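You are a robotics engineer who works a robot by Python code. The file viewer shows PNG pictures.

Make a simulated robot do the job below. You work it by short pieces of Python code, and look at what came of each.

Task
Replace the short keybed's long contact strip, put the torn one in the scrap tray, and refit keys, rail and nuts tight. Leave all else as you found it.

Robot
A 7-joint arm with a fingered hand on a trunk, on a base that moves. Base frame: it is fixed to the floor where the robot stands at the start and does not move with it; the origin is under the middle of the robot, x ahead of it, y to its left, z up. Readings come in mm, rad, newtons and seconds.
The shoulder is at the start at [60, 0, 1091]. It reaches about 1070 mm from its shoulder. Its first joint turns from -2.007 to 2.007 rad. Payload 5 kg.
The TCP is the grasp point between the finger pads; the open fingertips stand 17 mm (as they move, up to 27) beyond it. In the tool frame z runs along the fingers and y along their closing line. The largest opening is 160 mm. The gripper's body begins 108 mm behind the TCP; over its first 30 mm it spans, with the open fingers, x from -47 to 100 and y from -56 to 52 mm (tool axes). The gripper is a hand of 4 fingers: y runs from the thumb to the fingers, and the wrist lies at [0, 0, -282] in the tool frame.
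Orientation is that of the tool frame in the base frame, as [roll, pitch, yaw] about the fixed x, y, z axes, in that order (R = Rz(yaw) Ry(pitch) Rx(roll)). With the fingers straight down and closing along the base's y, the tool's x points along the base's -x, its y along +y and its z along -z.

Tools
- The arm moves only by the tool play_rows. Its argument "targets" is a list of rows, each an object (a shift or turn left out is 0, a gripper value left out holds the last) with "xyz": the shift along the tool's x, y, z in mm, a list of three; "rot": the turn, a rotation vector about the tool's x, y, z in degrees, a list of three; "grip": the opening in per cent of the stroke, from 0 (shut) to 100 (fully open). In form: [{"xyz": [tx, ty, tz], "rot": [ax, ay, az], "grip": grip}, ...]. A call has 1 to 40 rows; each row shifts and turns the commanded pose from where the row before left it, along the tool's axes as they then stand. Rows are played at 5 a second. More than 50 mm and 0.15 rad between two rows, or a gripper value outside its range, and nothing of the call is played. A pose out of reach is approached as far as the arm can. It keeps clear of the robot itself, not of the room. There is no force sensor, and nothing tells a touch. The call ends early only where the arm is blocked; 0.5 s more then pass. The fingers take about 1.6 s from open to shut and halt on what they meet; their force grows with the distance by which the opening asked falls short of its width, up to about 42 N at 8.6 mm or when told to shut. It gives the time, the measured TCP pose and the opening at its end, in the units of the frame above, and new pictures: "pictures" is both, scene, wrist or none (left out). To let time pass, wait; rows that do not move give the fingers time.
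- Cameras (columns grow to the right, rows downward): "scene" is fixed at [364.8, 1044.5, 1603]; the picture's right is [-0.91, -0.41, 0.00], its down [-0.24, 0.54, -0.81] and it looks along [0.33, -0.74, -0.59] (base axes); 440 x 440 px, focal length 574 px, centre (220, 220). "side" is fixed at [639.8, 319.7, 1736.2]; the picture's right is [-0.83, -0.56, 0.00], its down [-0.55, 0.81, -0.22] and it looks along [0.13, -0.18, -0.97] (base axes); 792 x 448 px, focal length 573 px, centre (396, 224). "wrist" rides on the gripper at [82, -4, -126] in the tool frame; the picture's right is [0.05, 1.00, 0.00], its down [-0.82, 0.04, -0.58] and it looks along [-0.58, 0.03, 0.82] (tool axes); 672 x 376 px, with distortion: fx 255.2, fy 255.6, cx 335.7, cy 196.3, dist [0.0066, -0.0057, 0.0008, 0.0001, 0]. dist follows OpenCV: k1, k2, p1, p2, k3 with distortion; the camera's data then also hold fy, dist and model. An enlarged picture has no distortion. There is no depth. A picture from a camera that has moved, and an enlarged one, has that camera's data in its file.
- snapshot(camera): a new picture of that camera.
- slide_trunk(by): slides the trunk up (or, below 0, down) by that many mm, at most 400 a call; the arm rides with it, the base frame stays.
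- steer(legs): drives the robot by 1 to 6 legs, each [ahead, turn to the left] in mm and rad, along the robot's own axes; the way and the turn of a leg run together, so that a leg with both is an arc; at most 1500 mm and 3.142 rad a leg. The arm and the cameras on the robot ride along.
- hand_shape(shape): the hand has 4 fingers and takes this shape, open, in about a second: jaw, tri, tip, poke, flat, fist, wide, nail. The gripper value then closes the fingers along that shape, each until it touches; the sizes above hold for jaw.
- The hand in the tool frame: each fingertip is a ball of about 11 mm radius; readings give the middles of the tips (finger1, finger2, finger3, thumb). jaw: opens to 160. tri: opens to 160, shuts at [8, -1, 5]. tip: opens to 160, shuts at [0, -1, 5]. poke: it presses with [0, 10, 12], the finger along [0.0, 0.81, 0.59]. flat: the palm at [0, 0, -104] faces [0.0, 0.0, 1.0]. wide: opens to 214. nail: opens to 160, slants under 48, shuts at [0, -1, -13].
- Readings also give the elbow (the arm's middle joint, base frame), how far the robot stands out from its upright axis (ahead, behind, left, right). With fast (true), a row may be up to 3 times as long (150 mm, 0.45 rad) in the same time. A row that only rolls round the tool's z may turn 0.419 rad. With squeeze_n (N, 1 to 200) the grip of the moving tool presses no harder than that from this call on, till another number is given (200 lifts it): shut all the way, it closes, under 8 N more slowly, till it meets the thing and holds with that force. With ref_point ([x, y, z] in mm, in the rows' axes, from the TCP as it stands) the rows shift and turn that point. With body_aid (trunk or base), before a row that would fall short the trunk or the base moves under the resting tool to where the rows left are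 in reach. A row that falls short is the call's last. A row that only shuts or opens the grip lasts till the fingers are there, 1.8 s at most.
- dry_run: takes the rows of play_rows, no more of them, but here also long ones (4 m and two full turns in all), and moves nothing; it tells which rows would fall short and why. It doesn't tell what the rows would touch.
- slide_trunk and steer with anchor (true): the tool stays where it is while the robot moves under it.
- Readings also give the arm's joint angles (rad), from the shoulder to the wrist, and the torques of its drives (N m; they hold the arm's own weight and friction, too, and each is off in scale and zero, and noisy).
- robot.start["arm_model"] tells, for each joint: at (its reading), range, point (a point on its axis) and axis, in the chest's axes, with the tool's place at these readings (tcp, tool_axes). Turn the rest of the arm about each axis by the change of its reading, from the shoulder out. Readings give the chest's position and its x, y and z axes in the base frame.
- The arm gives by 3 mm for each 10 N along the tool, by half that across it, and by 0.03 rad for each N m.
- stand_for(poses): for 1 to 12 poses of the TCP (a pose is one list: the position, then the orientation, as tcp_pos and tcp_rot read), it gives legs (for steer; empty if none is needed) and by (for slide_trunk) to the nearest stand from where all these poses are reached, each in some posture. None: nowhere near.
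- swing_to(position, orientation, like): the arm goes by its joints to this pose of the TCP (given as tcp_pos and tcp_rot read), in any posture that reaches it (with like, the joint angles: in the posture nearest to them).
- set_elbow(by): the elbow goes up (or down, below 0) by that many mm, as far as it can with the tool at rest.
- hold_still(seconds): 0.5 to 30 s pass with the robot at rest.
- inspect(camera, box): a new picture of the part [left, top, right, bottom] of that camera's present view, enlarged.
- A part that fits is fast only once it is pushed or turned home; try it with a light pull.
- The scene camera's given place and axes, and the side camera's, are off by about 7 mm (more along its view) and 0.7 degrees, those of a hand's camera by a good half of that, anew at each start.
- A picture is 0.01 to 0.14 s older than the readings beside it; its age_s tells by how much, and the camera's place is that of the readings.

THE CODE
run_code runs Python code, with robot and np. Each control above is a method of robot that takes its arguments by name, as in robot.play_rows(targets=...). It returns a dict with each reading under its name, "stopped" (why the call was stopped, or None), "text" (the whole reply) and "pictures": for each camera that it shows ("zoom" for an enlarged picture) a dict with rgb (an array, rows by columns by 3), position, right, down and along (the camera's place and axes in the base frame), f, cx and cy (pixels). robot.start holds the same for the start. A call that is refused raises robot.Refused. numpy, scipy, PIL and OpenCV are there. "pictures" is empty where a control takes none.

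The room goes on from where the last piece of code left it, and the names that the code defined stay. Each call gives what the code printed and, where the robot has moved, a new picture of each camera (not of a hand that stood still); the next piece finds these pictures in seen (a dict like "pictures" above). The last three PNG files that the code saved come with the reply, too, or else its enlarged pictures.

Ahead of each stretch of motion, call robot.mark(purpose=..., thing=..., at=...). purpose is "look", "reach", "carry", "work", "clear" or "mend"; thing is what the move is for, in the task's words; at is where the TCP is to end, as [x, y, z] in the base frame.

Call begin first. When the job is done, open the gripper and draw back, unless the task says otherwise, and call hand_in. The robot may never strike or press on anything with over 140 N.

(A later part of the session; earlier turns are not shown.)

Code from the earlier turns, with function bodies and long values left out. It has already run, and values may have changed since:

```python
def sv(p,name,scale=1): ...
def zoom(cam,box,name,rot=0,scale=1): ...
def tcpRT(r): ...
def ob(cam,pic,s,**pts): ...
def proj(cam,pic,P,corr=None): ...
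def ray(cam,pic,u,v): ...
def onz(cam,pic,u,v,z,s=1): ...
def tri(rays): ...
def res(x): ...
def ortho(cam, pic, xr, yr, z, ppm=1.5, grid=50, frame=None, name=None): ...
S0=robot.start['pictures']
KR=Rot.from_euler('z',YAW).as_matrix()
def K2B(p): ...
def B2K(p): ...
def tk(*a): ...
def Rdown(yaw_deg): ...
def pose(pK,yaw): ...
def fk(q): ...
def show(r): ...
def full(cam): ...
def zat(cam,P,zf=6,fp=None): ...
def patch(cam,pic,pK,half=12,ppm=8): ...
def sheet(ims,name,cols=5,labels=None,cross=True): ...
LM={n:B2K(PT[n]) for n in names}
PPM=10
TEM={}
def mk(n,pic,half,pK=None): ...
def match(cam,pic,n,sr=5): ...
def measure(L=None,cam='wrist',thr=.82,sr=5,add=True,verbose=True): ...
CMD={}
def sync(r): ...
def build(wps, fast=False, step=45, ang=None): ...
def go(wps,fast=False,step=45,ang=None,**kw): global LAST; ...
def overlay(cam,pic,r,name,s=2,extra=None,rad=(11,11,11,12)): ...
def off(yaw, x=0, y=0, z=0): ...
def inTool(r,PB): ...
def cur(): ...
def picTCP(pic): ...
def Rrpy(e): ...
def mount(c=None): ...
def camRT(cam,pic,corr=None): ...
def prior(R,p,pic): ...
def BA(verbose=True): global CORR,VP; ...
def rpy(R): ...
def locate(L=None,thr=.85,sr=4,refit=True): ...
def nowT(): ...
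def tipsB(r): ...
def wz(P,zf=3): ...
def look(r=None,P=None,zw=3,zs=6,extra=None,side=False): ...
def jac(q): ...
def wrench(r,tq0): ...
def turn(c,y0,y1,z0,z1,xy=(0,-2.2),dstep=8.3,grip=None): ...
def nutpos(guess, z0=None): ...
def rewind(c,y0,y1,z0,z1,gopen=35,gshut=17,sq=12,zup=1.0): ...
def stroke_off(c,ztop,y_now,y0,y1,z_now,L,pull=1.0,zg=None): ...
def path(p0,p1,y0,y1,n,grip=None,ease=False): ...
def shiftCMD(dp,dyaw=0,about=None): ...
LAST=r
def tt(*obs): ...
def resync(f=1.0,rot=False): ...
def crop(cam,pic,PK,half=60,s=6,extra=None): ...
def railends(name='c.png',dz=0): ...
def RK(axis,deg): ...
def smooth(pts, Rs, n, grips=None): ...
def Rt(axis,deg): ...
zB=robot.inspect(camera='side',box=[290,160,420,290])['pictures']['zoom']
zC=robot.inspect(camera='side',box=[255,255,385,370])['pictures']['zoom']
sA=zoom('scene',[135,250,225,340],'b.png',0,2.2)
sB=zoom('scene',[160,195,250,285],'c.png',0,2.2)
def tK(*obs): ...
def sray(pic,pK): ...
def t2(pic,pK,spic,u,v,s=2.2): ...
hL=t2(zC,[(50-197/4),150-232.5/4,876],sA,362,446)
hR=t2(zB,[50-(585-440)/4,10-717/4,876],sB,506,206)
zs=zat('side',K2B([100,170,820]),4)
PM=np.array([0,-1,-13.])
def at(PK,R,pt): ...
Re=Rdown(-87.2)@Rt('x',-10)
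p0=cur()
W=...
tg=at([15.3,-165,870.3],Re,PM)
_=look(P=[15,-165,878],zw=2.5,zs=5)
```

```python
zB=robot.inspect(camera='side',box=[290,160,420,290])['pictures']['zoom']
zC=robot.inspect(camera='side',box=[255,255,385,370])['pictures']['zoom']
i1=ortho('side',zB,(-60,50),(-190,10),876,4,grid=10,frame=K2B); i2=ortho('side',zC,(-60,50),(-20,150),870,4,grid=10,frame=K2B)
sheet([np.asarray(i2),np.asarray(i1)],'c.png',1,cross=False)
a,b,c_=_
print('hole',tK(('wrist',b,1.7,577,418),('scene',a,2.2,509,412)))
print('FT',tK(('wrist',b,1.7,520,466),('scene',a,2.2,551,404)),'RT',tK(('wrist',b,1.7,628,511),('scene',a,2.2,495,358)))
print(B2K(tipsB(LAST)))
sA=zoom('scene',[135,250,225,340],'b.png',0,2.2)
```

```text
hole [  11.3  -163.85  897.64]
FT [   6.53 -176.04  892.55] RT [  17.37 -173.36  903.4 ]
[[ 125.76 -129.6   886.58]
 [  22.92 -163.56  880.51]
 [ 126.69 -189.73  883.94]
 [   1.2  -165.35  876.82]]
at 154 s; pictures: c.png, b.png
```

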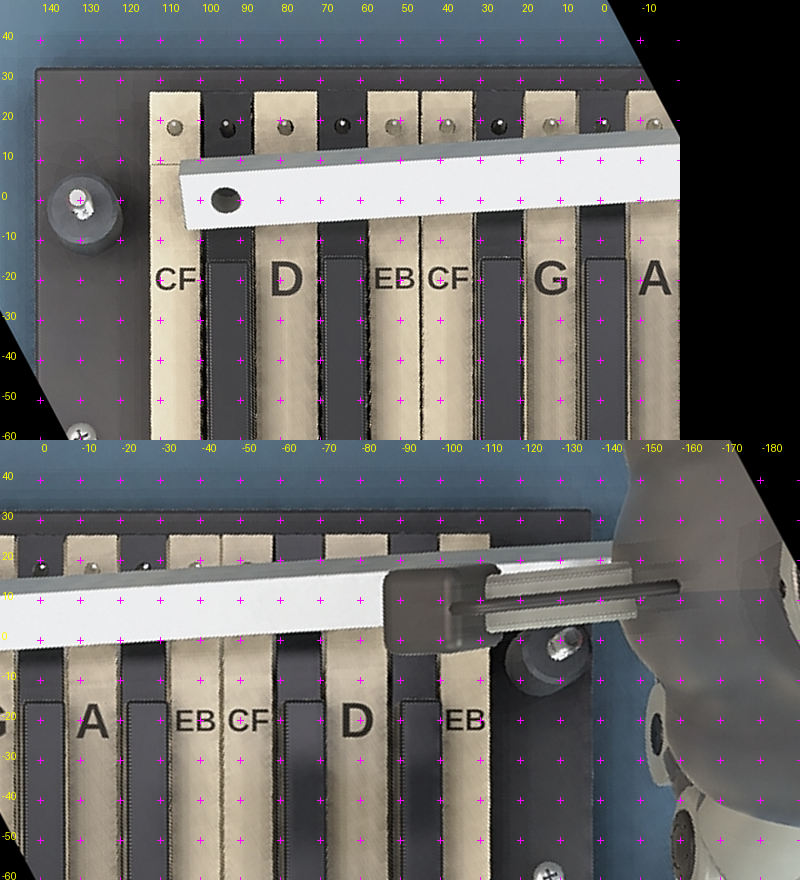

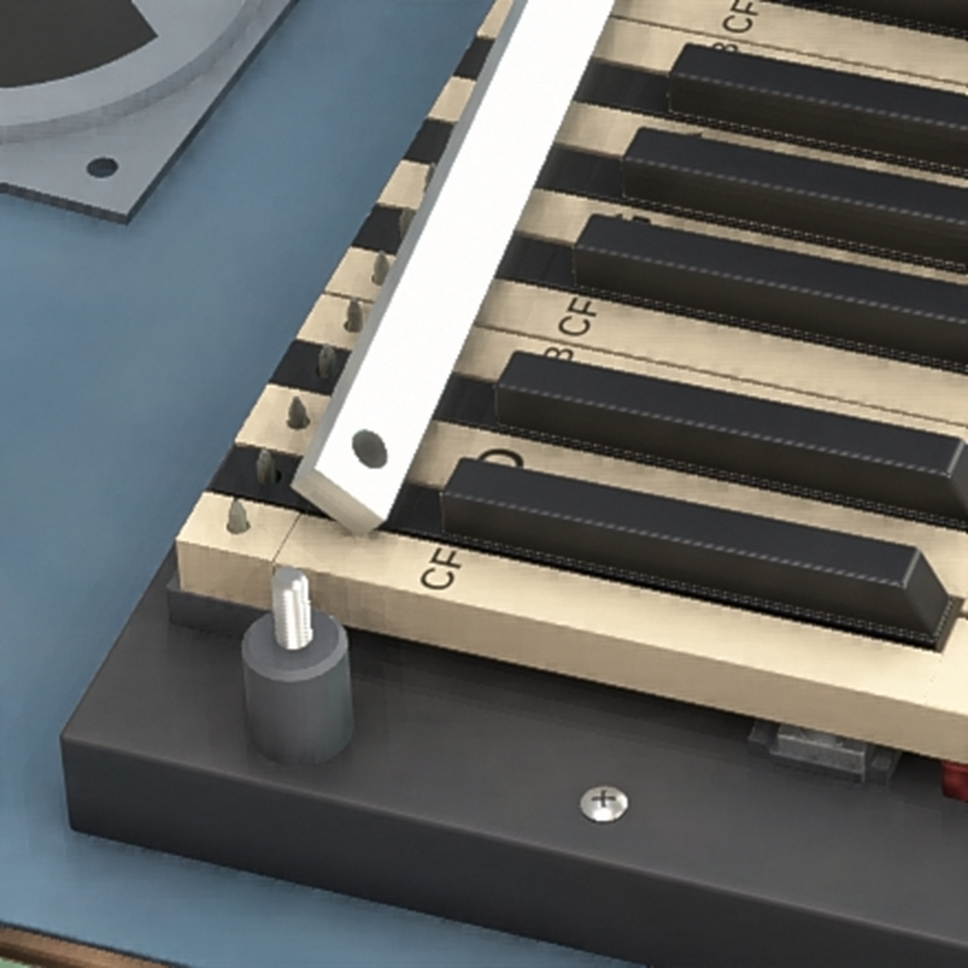

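```python
W=[(at([12.5,-163,890],Re,PM),Re,None,2),(at([11,-161,901],Re,PM),Re,None,2)]
for k in range(1,9):
    s=k/8; s=0.4*s+0.6*(3*s*s-2*s**3); an=2.8+(-13.7-2.8)*s; Rk=Rdown(-90+an)@Rt('x',-10+5*s)
    W.append((at([-2+262.5*np.sin(np.radians(an)),101.5-262.5*np.cos(np.radians(an)),901],Rk,PM),Rk,None,1))
pe=np.array([-64.2,-154.5,878.5])
W+=[(at(pe,Rk,PM),Rk,None,4)]
r=go(W)
_=look(P=[-40,-100,878],zw=1.5,zs=3.5,side=3)
```

```text
t 158.1 K [ -61.48 -154.77  864.4 ] rpy [   4.96    0.06 -103.65] w 0.0 stop None
  q [ 0.39  0.42 -0.2   2.07 -0.06  0.68 -0.12] tq [  0.03 -29.99  -3.02  -9.    -0.01  -0.22  -0.23] tips [[29.9, 98.6, 3.3], [0.2, 5.6, -12.9], [-30.2, 102.8, 2.1], [0.5, -12.0, -15.2]]
  rows 16 err K [ 0.65  0.24 -1.24] rot [0.06 0.02 0.05]
at 158 s; pictures: scene, wrist, side, a.png, b.png, c.png
```

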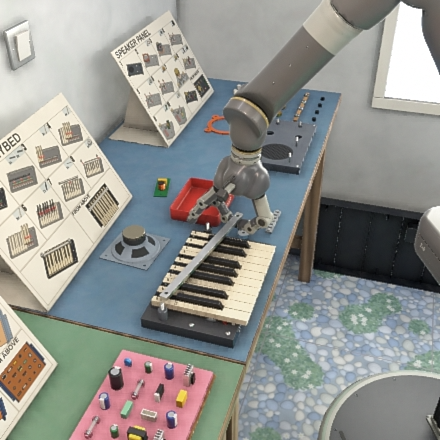

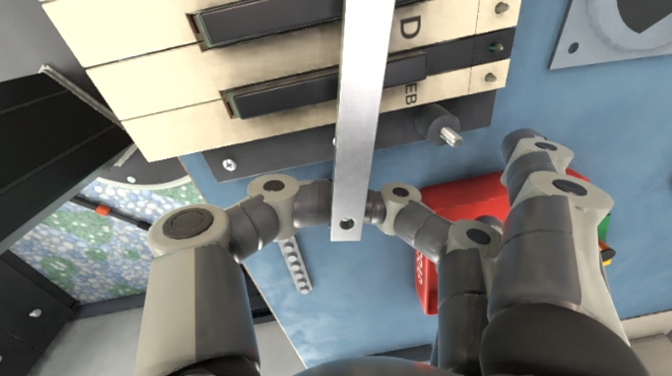

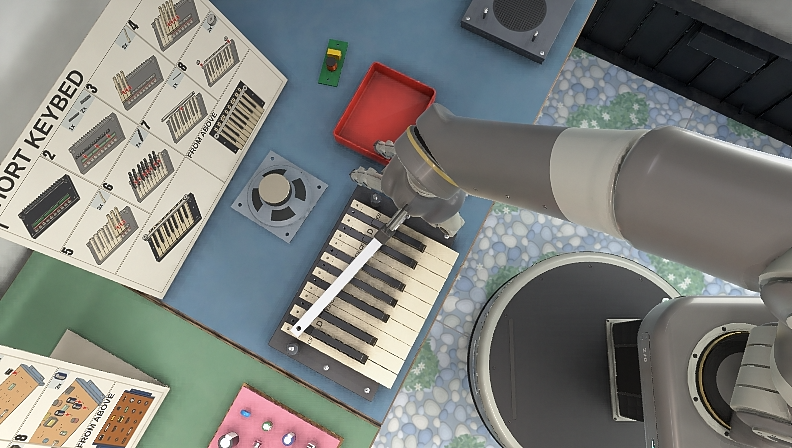

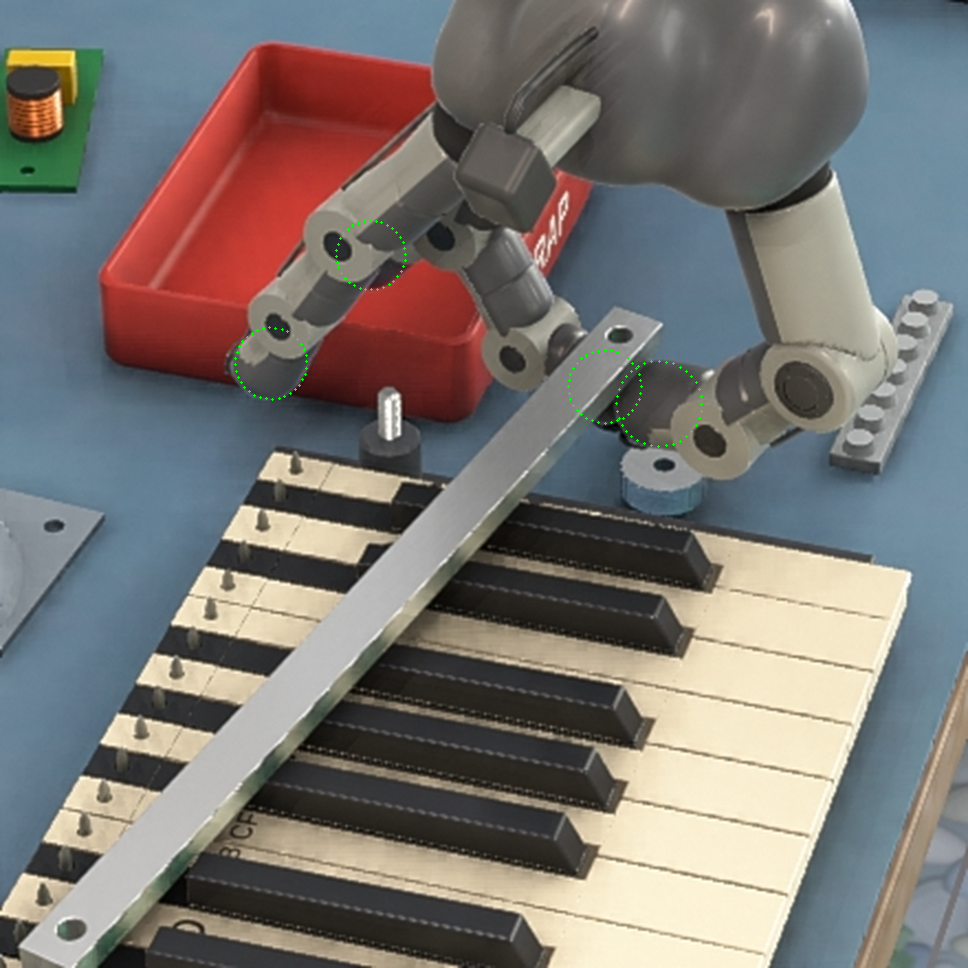

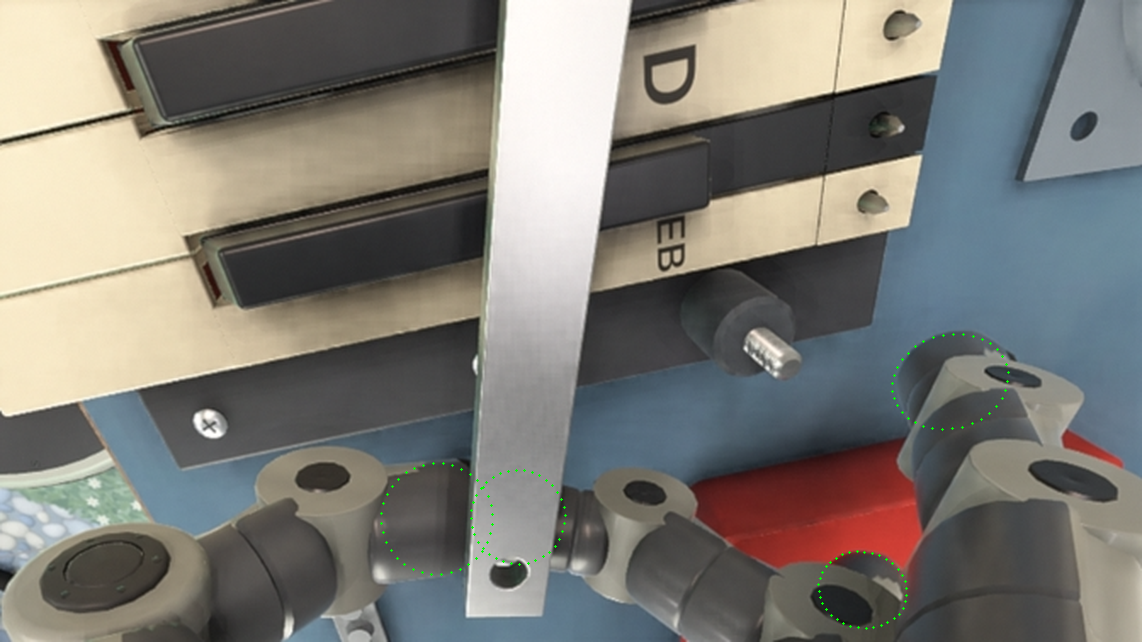

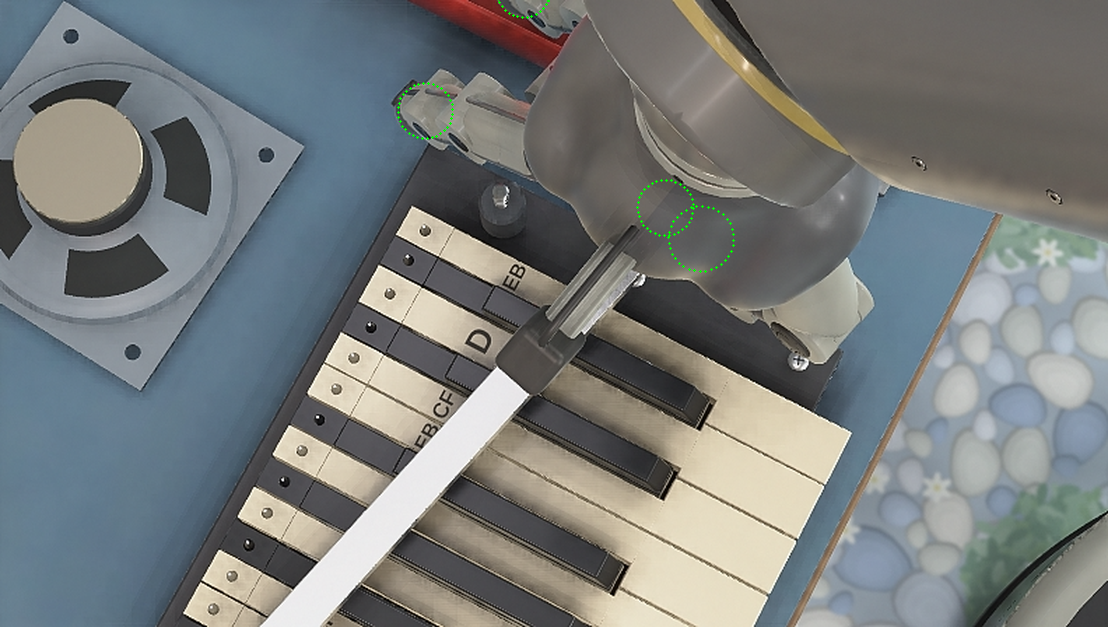

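```python
p0=cur()
r=go([(p0+[-5,1,0],None,6,2),(p0+[-6,1,-1],None,14,2),(p0+[-6,1,-2],None,22,2),(p0+[-6,1,-2.5],None,30,2),(p0+[-6,1,-2],None,36,2)])
zB=robot.inspect(camera='side',box=[290,190,420,320])['pictures']['zoom']
zC=robot.inspect(camera='side',box=[255,255,385,370])['pictures']['zoom']
i1=ortho('side',zB,(-80,30),(-140,10),881.2,4,grid=10,frame=K2B); i2=ortho('side',zC,(-80,30),(-20,130),881.2,4,grid=10,frame=K2B)
_=look(P=[-40,-100,878],zw=1.5,zs=3.5)
sheet([np.asarray(i2),np.asarray(i1)],'c.png',2,cross=False)
```

```text
t 161.9 K [ -67.36 -155.11  863.  ] rpy [   4.96    0.06 -103.65] w 35.4 stop None
  q [ 0.39  0.41 -0.2   2.09 -0.05  0.66 -0.12] tq [  0.28 -30.07  -3.12  -8.79  -0.06  -0.17  -0.22] tips [[30.2, 124.9, -14.8], [0.2, 30.1, -12.4], [-29.7, 123.1, -13.5], [-0.2, -30.1, -13.6]]
  rows 10 err K [ 0.77 -1.1  -0.64] rot [0.06 0.02 0.05]
at 162 s; pictures: scene, wrist, side, a.png, b.png, c.png
```

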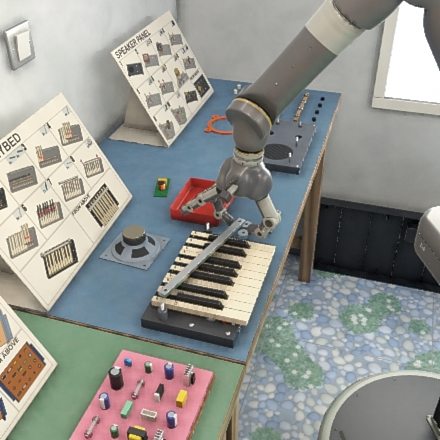

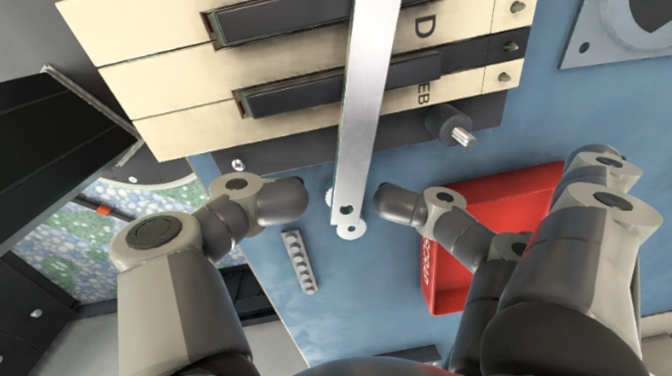

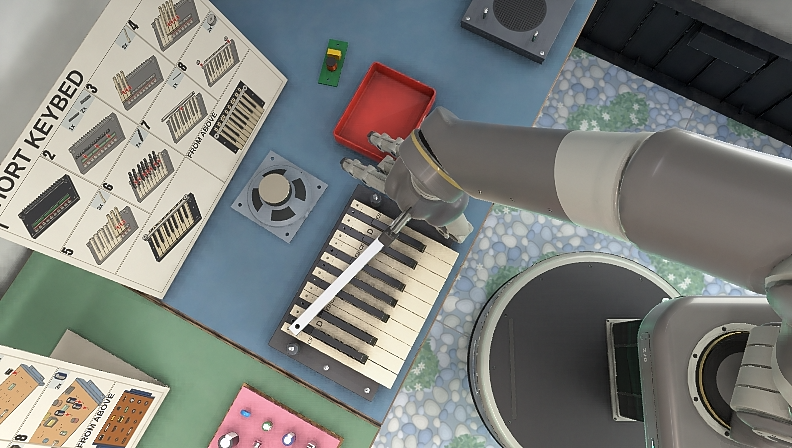

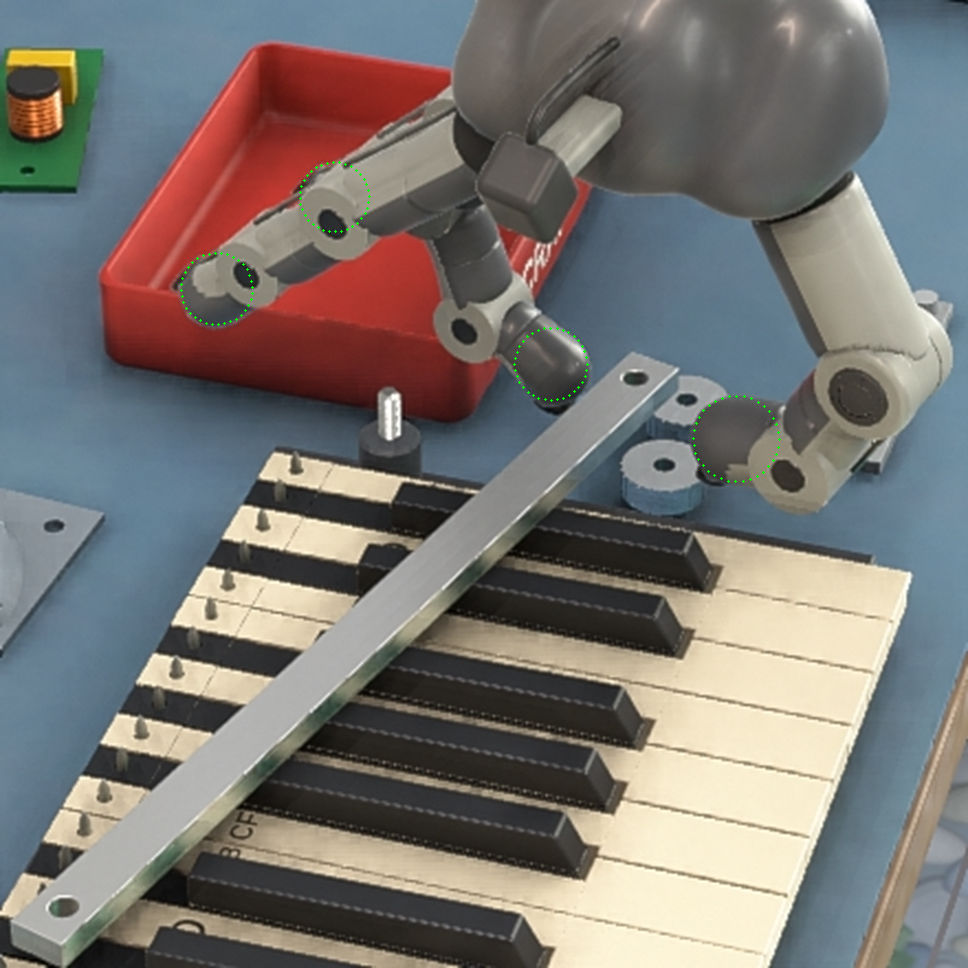

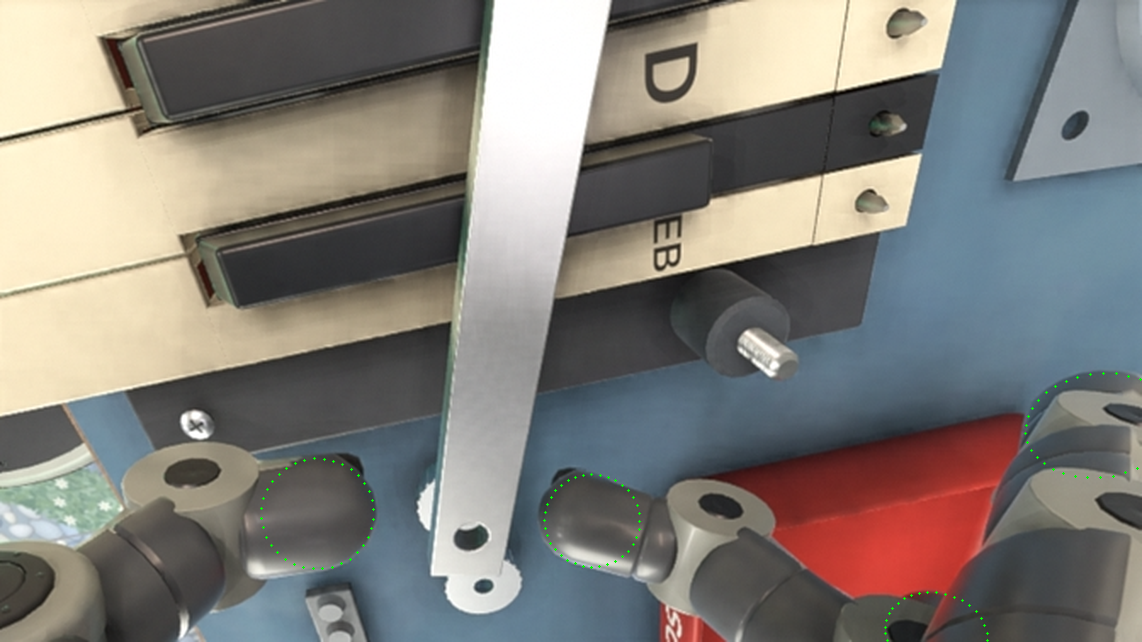

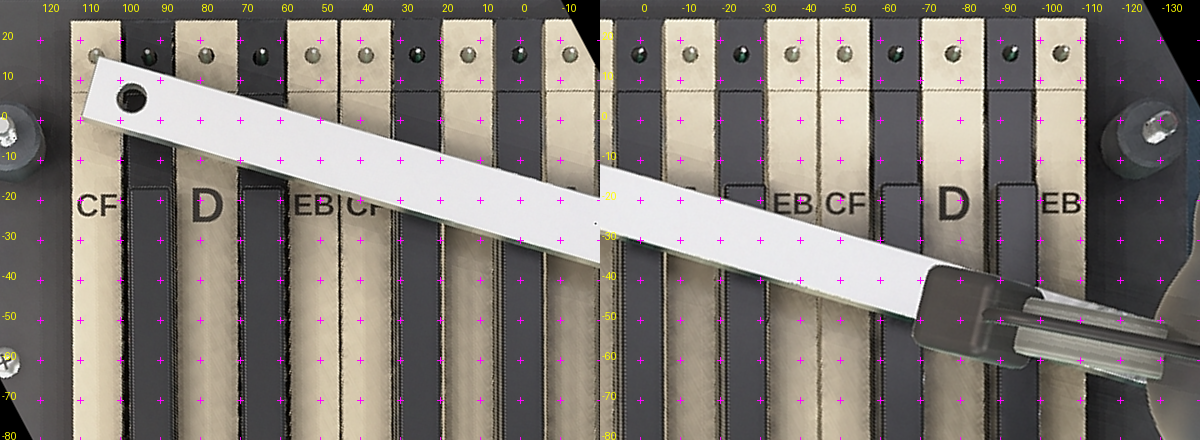

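```python
Rg=Rdown(-99.5); tg=at([-35.5,-47.8,879.5],Rg,PM); p0=cur()
W=smooth([p0,p0+[0,0,30],tg+[0,0,30],tg+[0,0,12]],(CMD['R'],Rg,(0.2,0.9)),10,grips=([0,0.3,0.8,1],[36,36,28,28]))
r=go(W)
R,p=locate(['tD','tE','tC','tC2','tD2','scrRL','tE2'],refit=False)
_=look(P=[-35,-47,882],zw=3,zs=6)
```

```text
t 164.4 K [-33.87 -48.51 876.7 ] rpy [ -0.03   0.11 -99.53] w 29.0 stop None
  q [ 0.24  0.49 -0.15  1.89 -0.13  0.9  -0.03] tq [  0.89 -32.78  -2.91  -9.65   0.01  -0.05  -0.24] tips [[30.0, 122.7, -12.1], [0.0, 24.3, -11.5], [-30.2, 123.4, -11.8], [-0.8, -26.9, -13.9]]
  rows 10 err K [ 0.64 -0.55 -1.8 ] rot [ 0.12  0.01 -0.03]
located by [] K [-33.68 -48.69 877.18] rpy [ -0.06   0.19 -99.55] minus cmd [ 0.83 -0.73 -1.32]
at 164 s; pictures: scene, wrist, side, a.png, b.png
```

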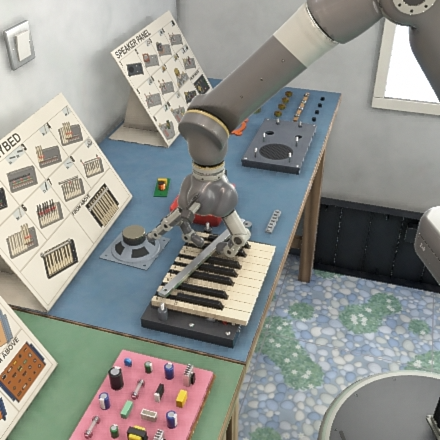

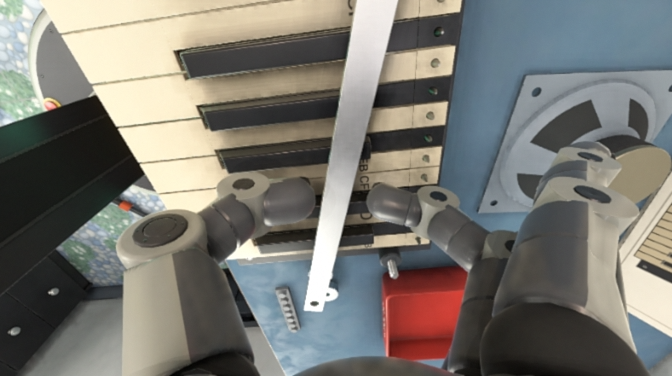

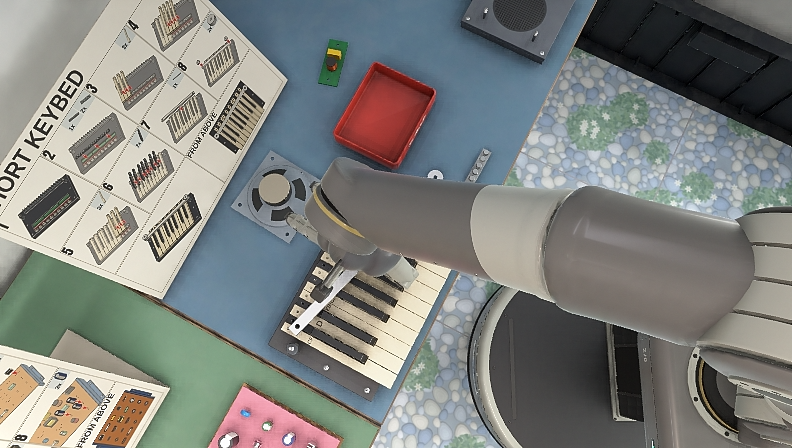

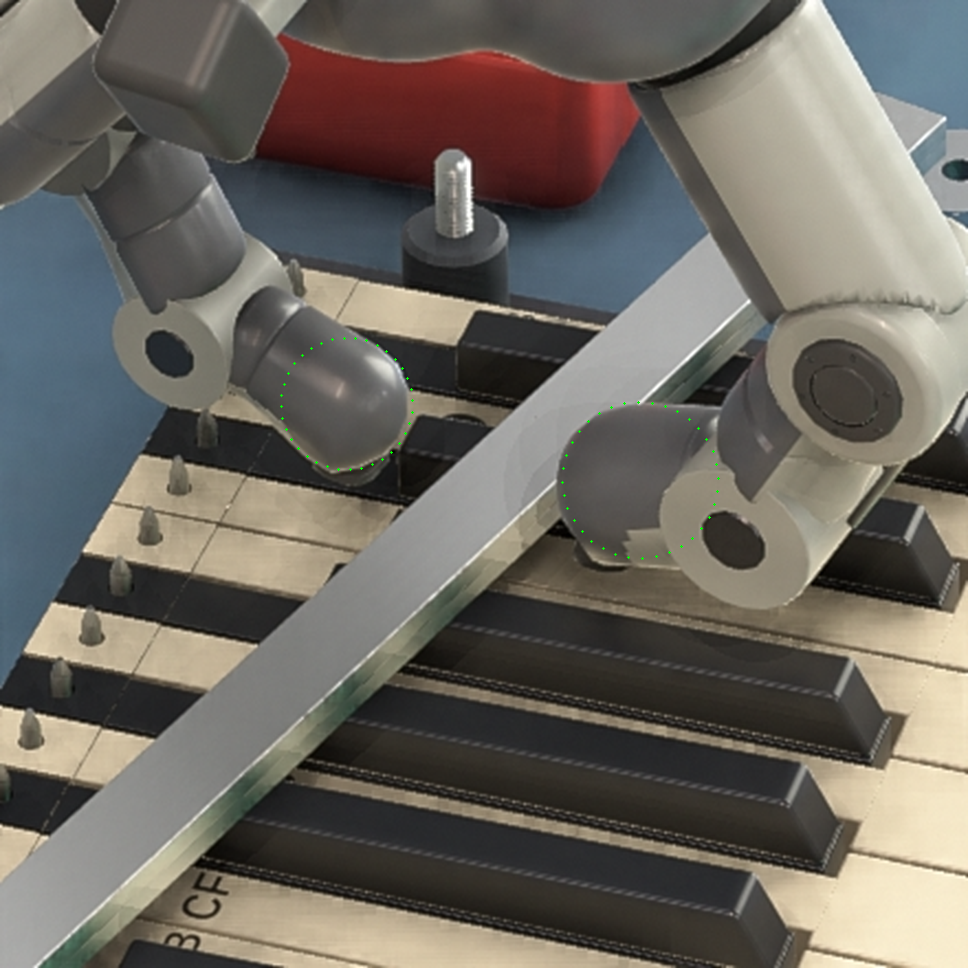

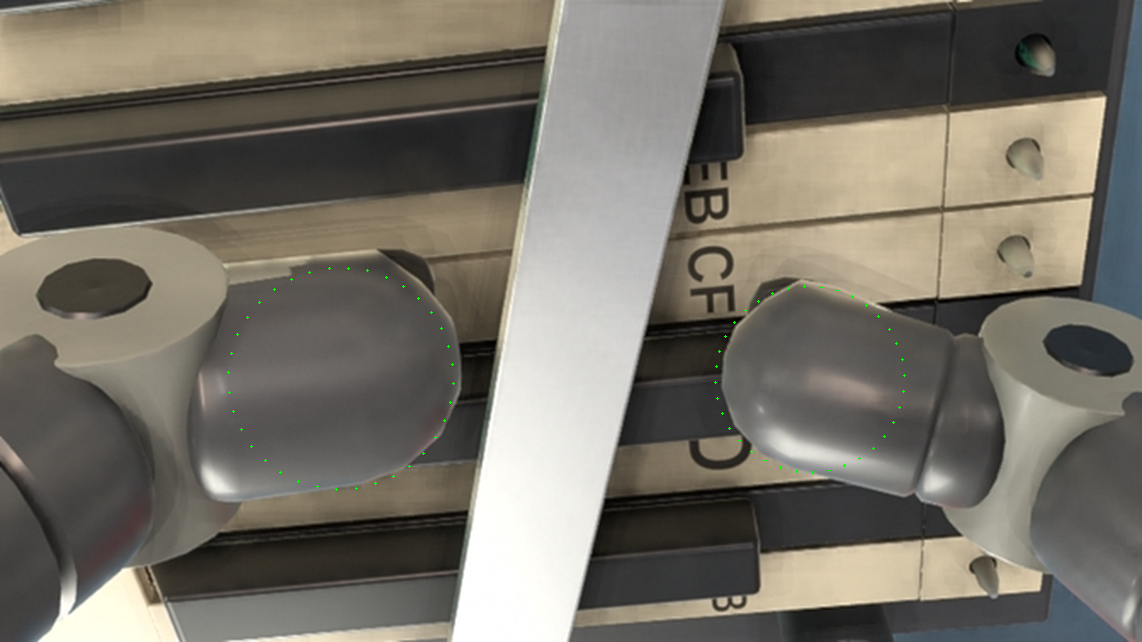

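```python
resync()
tg=at([-36.6,-47.6,879.3],Rg,PM)
r=go([(tg+[0,0,4],None,25,2),(tg,None,24,2),(None,None,0,1)],squeeze_n=22)
r=go([(tg+[0,0,12],None,0,3)])
_=look(P=[-35,-47,888],zw=3,zs=6)
zz=zat('scene',K2B([-30,-30,888]),2.5); sv(zz,'c.png',2)
```

```text
t 166.7 K [-35.11 -47.87 866.  ] rpy [ -0.03   0.23 -99.53] w 11.5 stop None
  q [ 0.24  0.51 -0.14  1.9  -0.12  0.87 -0.03] tq [  0.18 -34.47  -3.46  -9.23  -0.06  -0.11  -0.22] tips [[29.9, 112.0, -5.2], [-0.3, 14.8, -12.9], [-29.4, 112.6, -5.5], [0.0, -18.4, -14.1]]
  rows 5 err K [ 0.5 -0.1 -0.3] rot [ 0.23 -0.   -0.03]
t 167.8 K [-34.79 -47.7  877.9 ] rpy [ -0.03   0.23 -99.53] w 11.3 stop None
  q [ 0.23  0.48 -0.15  1.89 -0.13  0.9  -0.03] tq [  0.15 -33.63  -3.31 -10.05  -0.08   0.17  -0.21] tips [[29.9, 94.3, 4.8], [-0.3, 14.8, -12.9], [-30.6, 96.7, 4.2], [0.0, -19.1, -13.6]]
  rows 3 err K [ 0.82  0.06 -0.4 ] rot [ 0.23 -0.   -0.03]
at 168 s; pictures: scene, wrist, side, a.png, b.png, c.png
```

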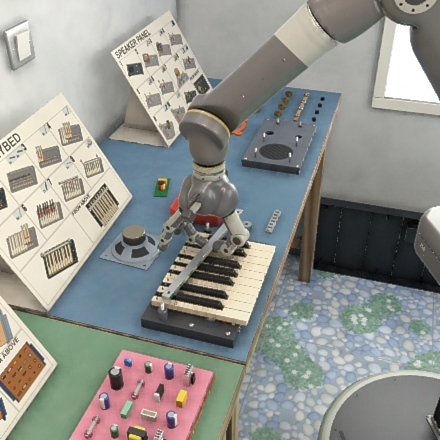

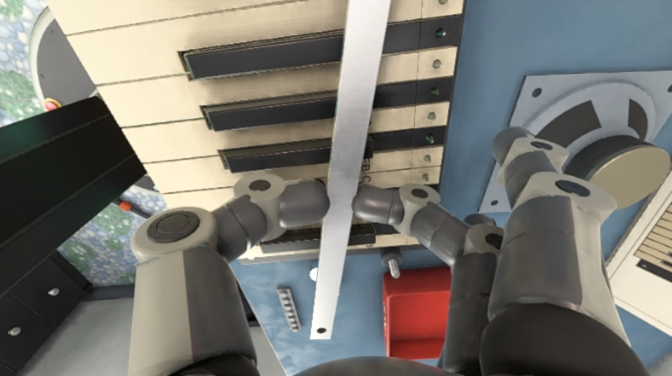

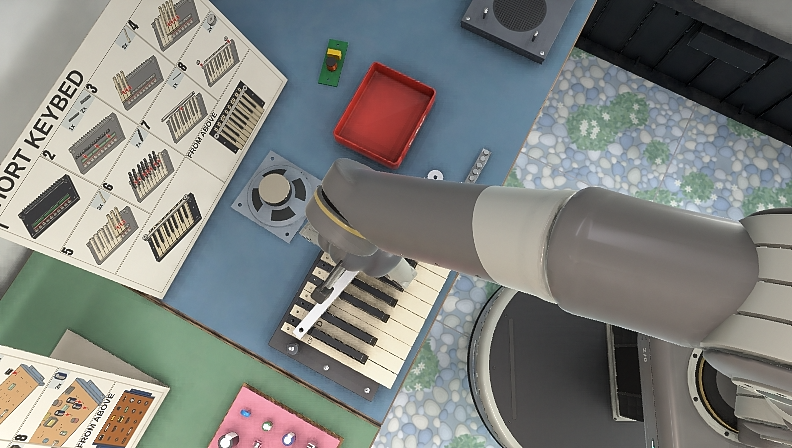

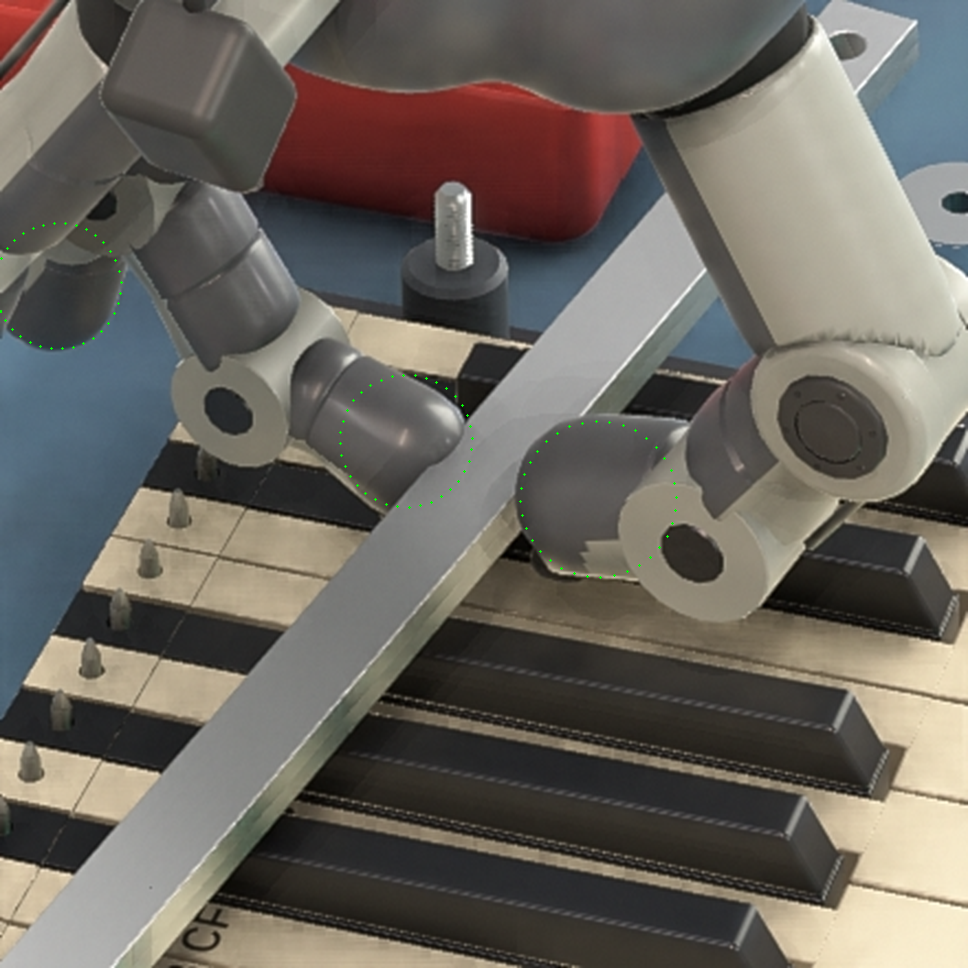

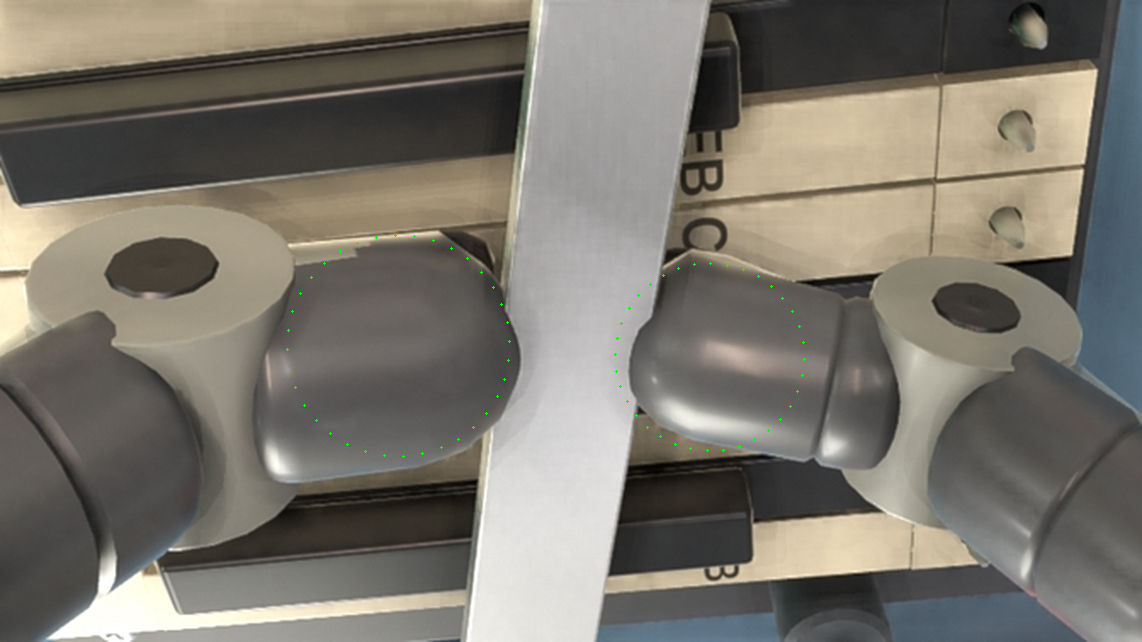

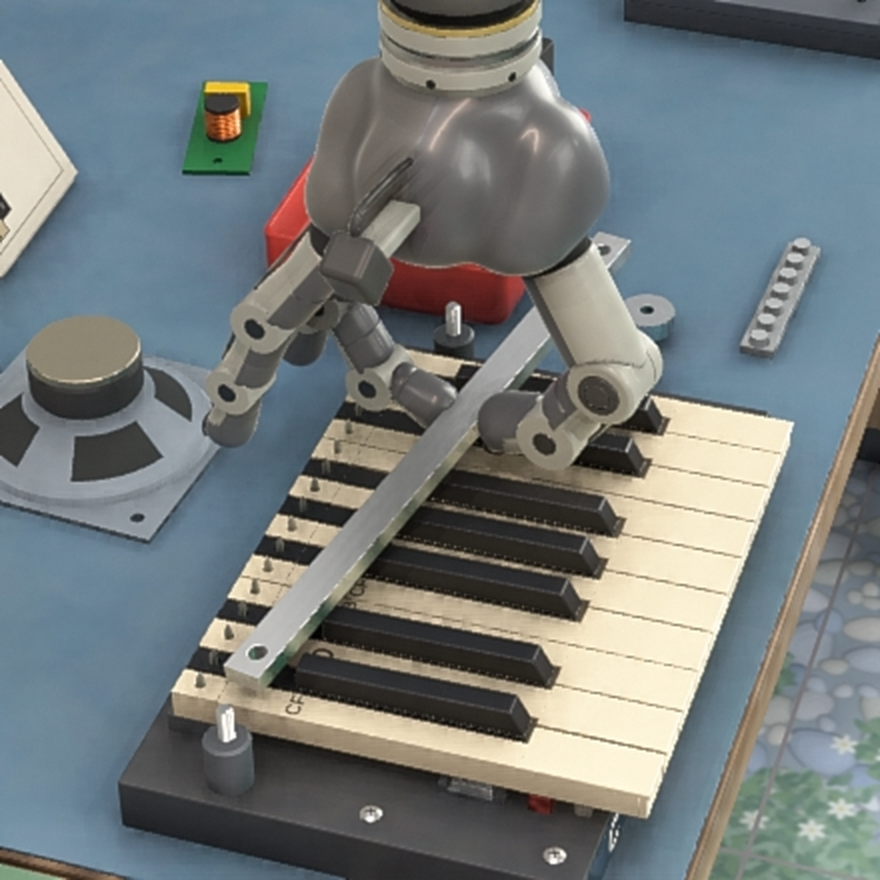

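```python
def mkdisc(r,half=6,inv=False):
    n=int(2*half*PPM); yy,xx=np.mgrid[0:n,0:n]; d=np.clip(r*PPM+.5-np.hypot(xx-(n-1)/2,yy-(n-1)/2),0,1)
    return ((55+200*d) if inv else (255-200*d)).astype(np.float32),half
def findpt(guess,tem,cams=('wrist','scene','side'),sr=7,thr=.7,verbose=True,it=2):
    pics={c:(wz(K2B(guess),4) if c=='wrist' else zat(c,K2B(guess),6)) for c in cams}
    P=np.array(guess,float); TEM['_n']=tem; ok=False
    for k in range(it):
        LM['_n']=P.copy(); rays=[]; msg=[]
        for c,pic in pics.items():
            sc,d=match(c,pic,'_n',sr); msg.append('%s %.2f'%(c,sc))
            if d is not None and sc>thr: rays.append(ray(c,pic,*proj(c,pic,K2B(P+d))))
        if len(rays)>=2: P=B2K(tri(rays)); ok=True
        elif len(rays)==1: t,d=rays[0]; P=B2K(t+d*(P[2]-t[2])/d[2]); ok='z assumed'
    TEM.pop('_n');LM.pop('_n')
    if verbose: print(msg,P,ok)
    return P
HOLE=mkdisc(3.8)
hL=findpt([-2,98,888],HOLE,('side','scene')); hR=findpt([-62,-157,895],HOLE,('wrist','scene'))
R,p=nowT(); print((K2B(hL)-p)@R,(K2B(hR)-p)@R)
```

```text
['side 0.94', 'scene 0.00'] [ -3.07  98.53 888.  ] z assumed
['wrist 0.00', 'scene 0.44'] [ -62. -157.  895.] False
[149.83   6.83  -8.83] [-111.93   -8.65  -16.64]
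at 168 s; pictures: 646_zoom.png, 648_zoom.png, 649_zoom.png
```

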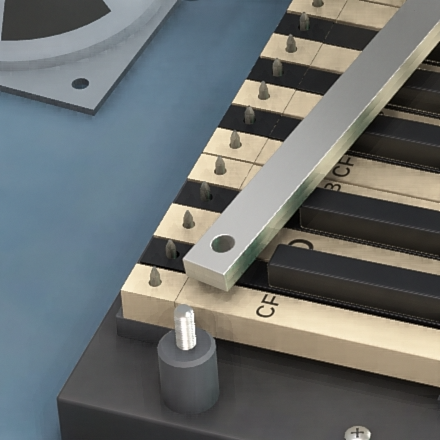

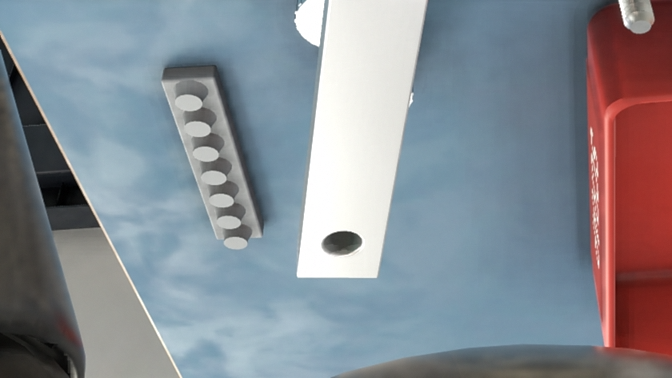

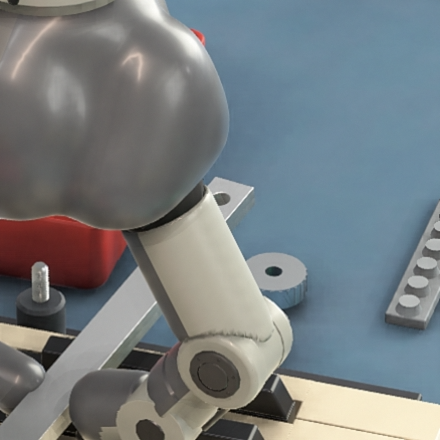

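```python
s1=zat('scene',K2B([-2,98,888]),6); w2=wz(K2B([-62,-157,895]),4); s2=zat('scene',K2B([-62,-157,895]),6)
hL=B2K(tri([ray('scene',s1,223,243.5),ray('side',S0['side'],*proj('side',S0['side'],K2B([-3.07,98.53,888])))]))
hR=tK(('wrist',w2,1,342,243),('scene',s2,1,221,199))
print(hL,hR,np.linalg.norm(hL-hR),np.degrees(np.arcsin((hR[2]-hL[2])/262)))
R,p=nowT(); print((K2B(hL)-p)@R,(K2B(hR)-p)@R)
```

```text
[ -1.69  98.87 879.82] [ -60.69 -156.28  905.44] 263.1387124467186 5.612623516332282
[150.37   8.13  -0.65] [-110.98   -7.49  -27.08]
at 168 s; pictures: 650_zoom.png, 652_zoom.png, 653_zoom.png
```

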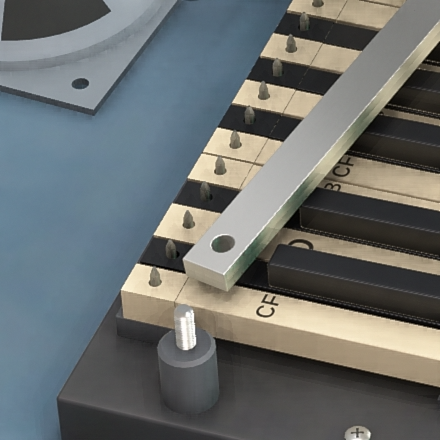

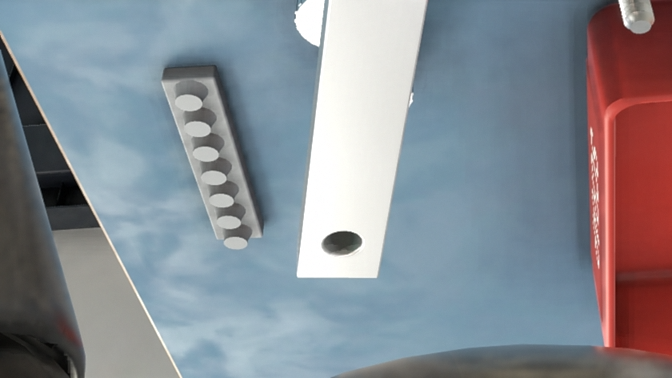

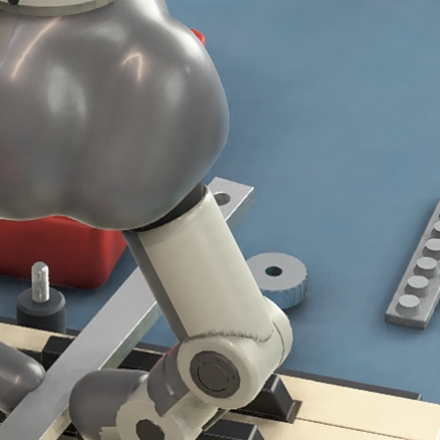

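```python
r=go([(tg+[0,0,3],None,0,2),(tg+[0,0,-0.5],None,0,2),(None,None,22,1),(None,None,27,1),(tg+[0,0,12],None,27,2)])
hL=findpt([-2,98.5,881.2],HOLE,('side','scene'),sr=9); hR=findpt([-61,-157,881.2],HOLE,('wrist','scene'),sr=9)
print(np.linalg.norm(hL-hR),(hL+hR)/2,np.degrees(np.arctan2(hL[0]-hR[0],hL[1]-hR[1])))
_=look(P=[-35,-47,882],zw=3,zs=4)
```

```text
t 170.9 K [-35.02 -47.98 878.1 ] rpy [  0.09   0.23 -99.53] w 26.1 stop None
  q [ 0.24  0.48 -0.15  1.89 -0.13  0.9  -0.03] tq [  0.4  -32.79  -3.04  -9.73  -0.05   0.11  -0.22] tips [[30.9, 125.1, -15.3], [-0.9, 24.2, -11.8], [-30.6, 124.2, -15.2], [0.1, -25.5, -13.7]]
  rows 8 err K [ 0.59 -0.21 -0.2 ] rot [ 0.21 -0.13 -0.03]
['side 0.95', 'scene 0.94'] [ -3.09  99.4  882.06] True
['wrist 0.98', 'scene 0.34'] [ -62.16 -158.61  881.2 ] z assumed
264.6887432032689 [-32.63 -29.61 881.63] 12.894333083762056
at 171 s; pictures: scene, wrist, side, a.png, b.png
```

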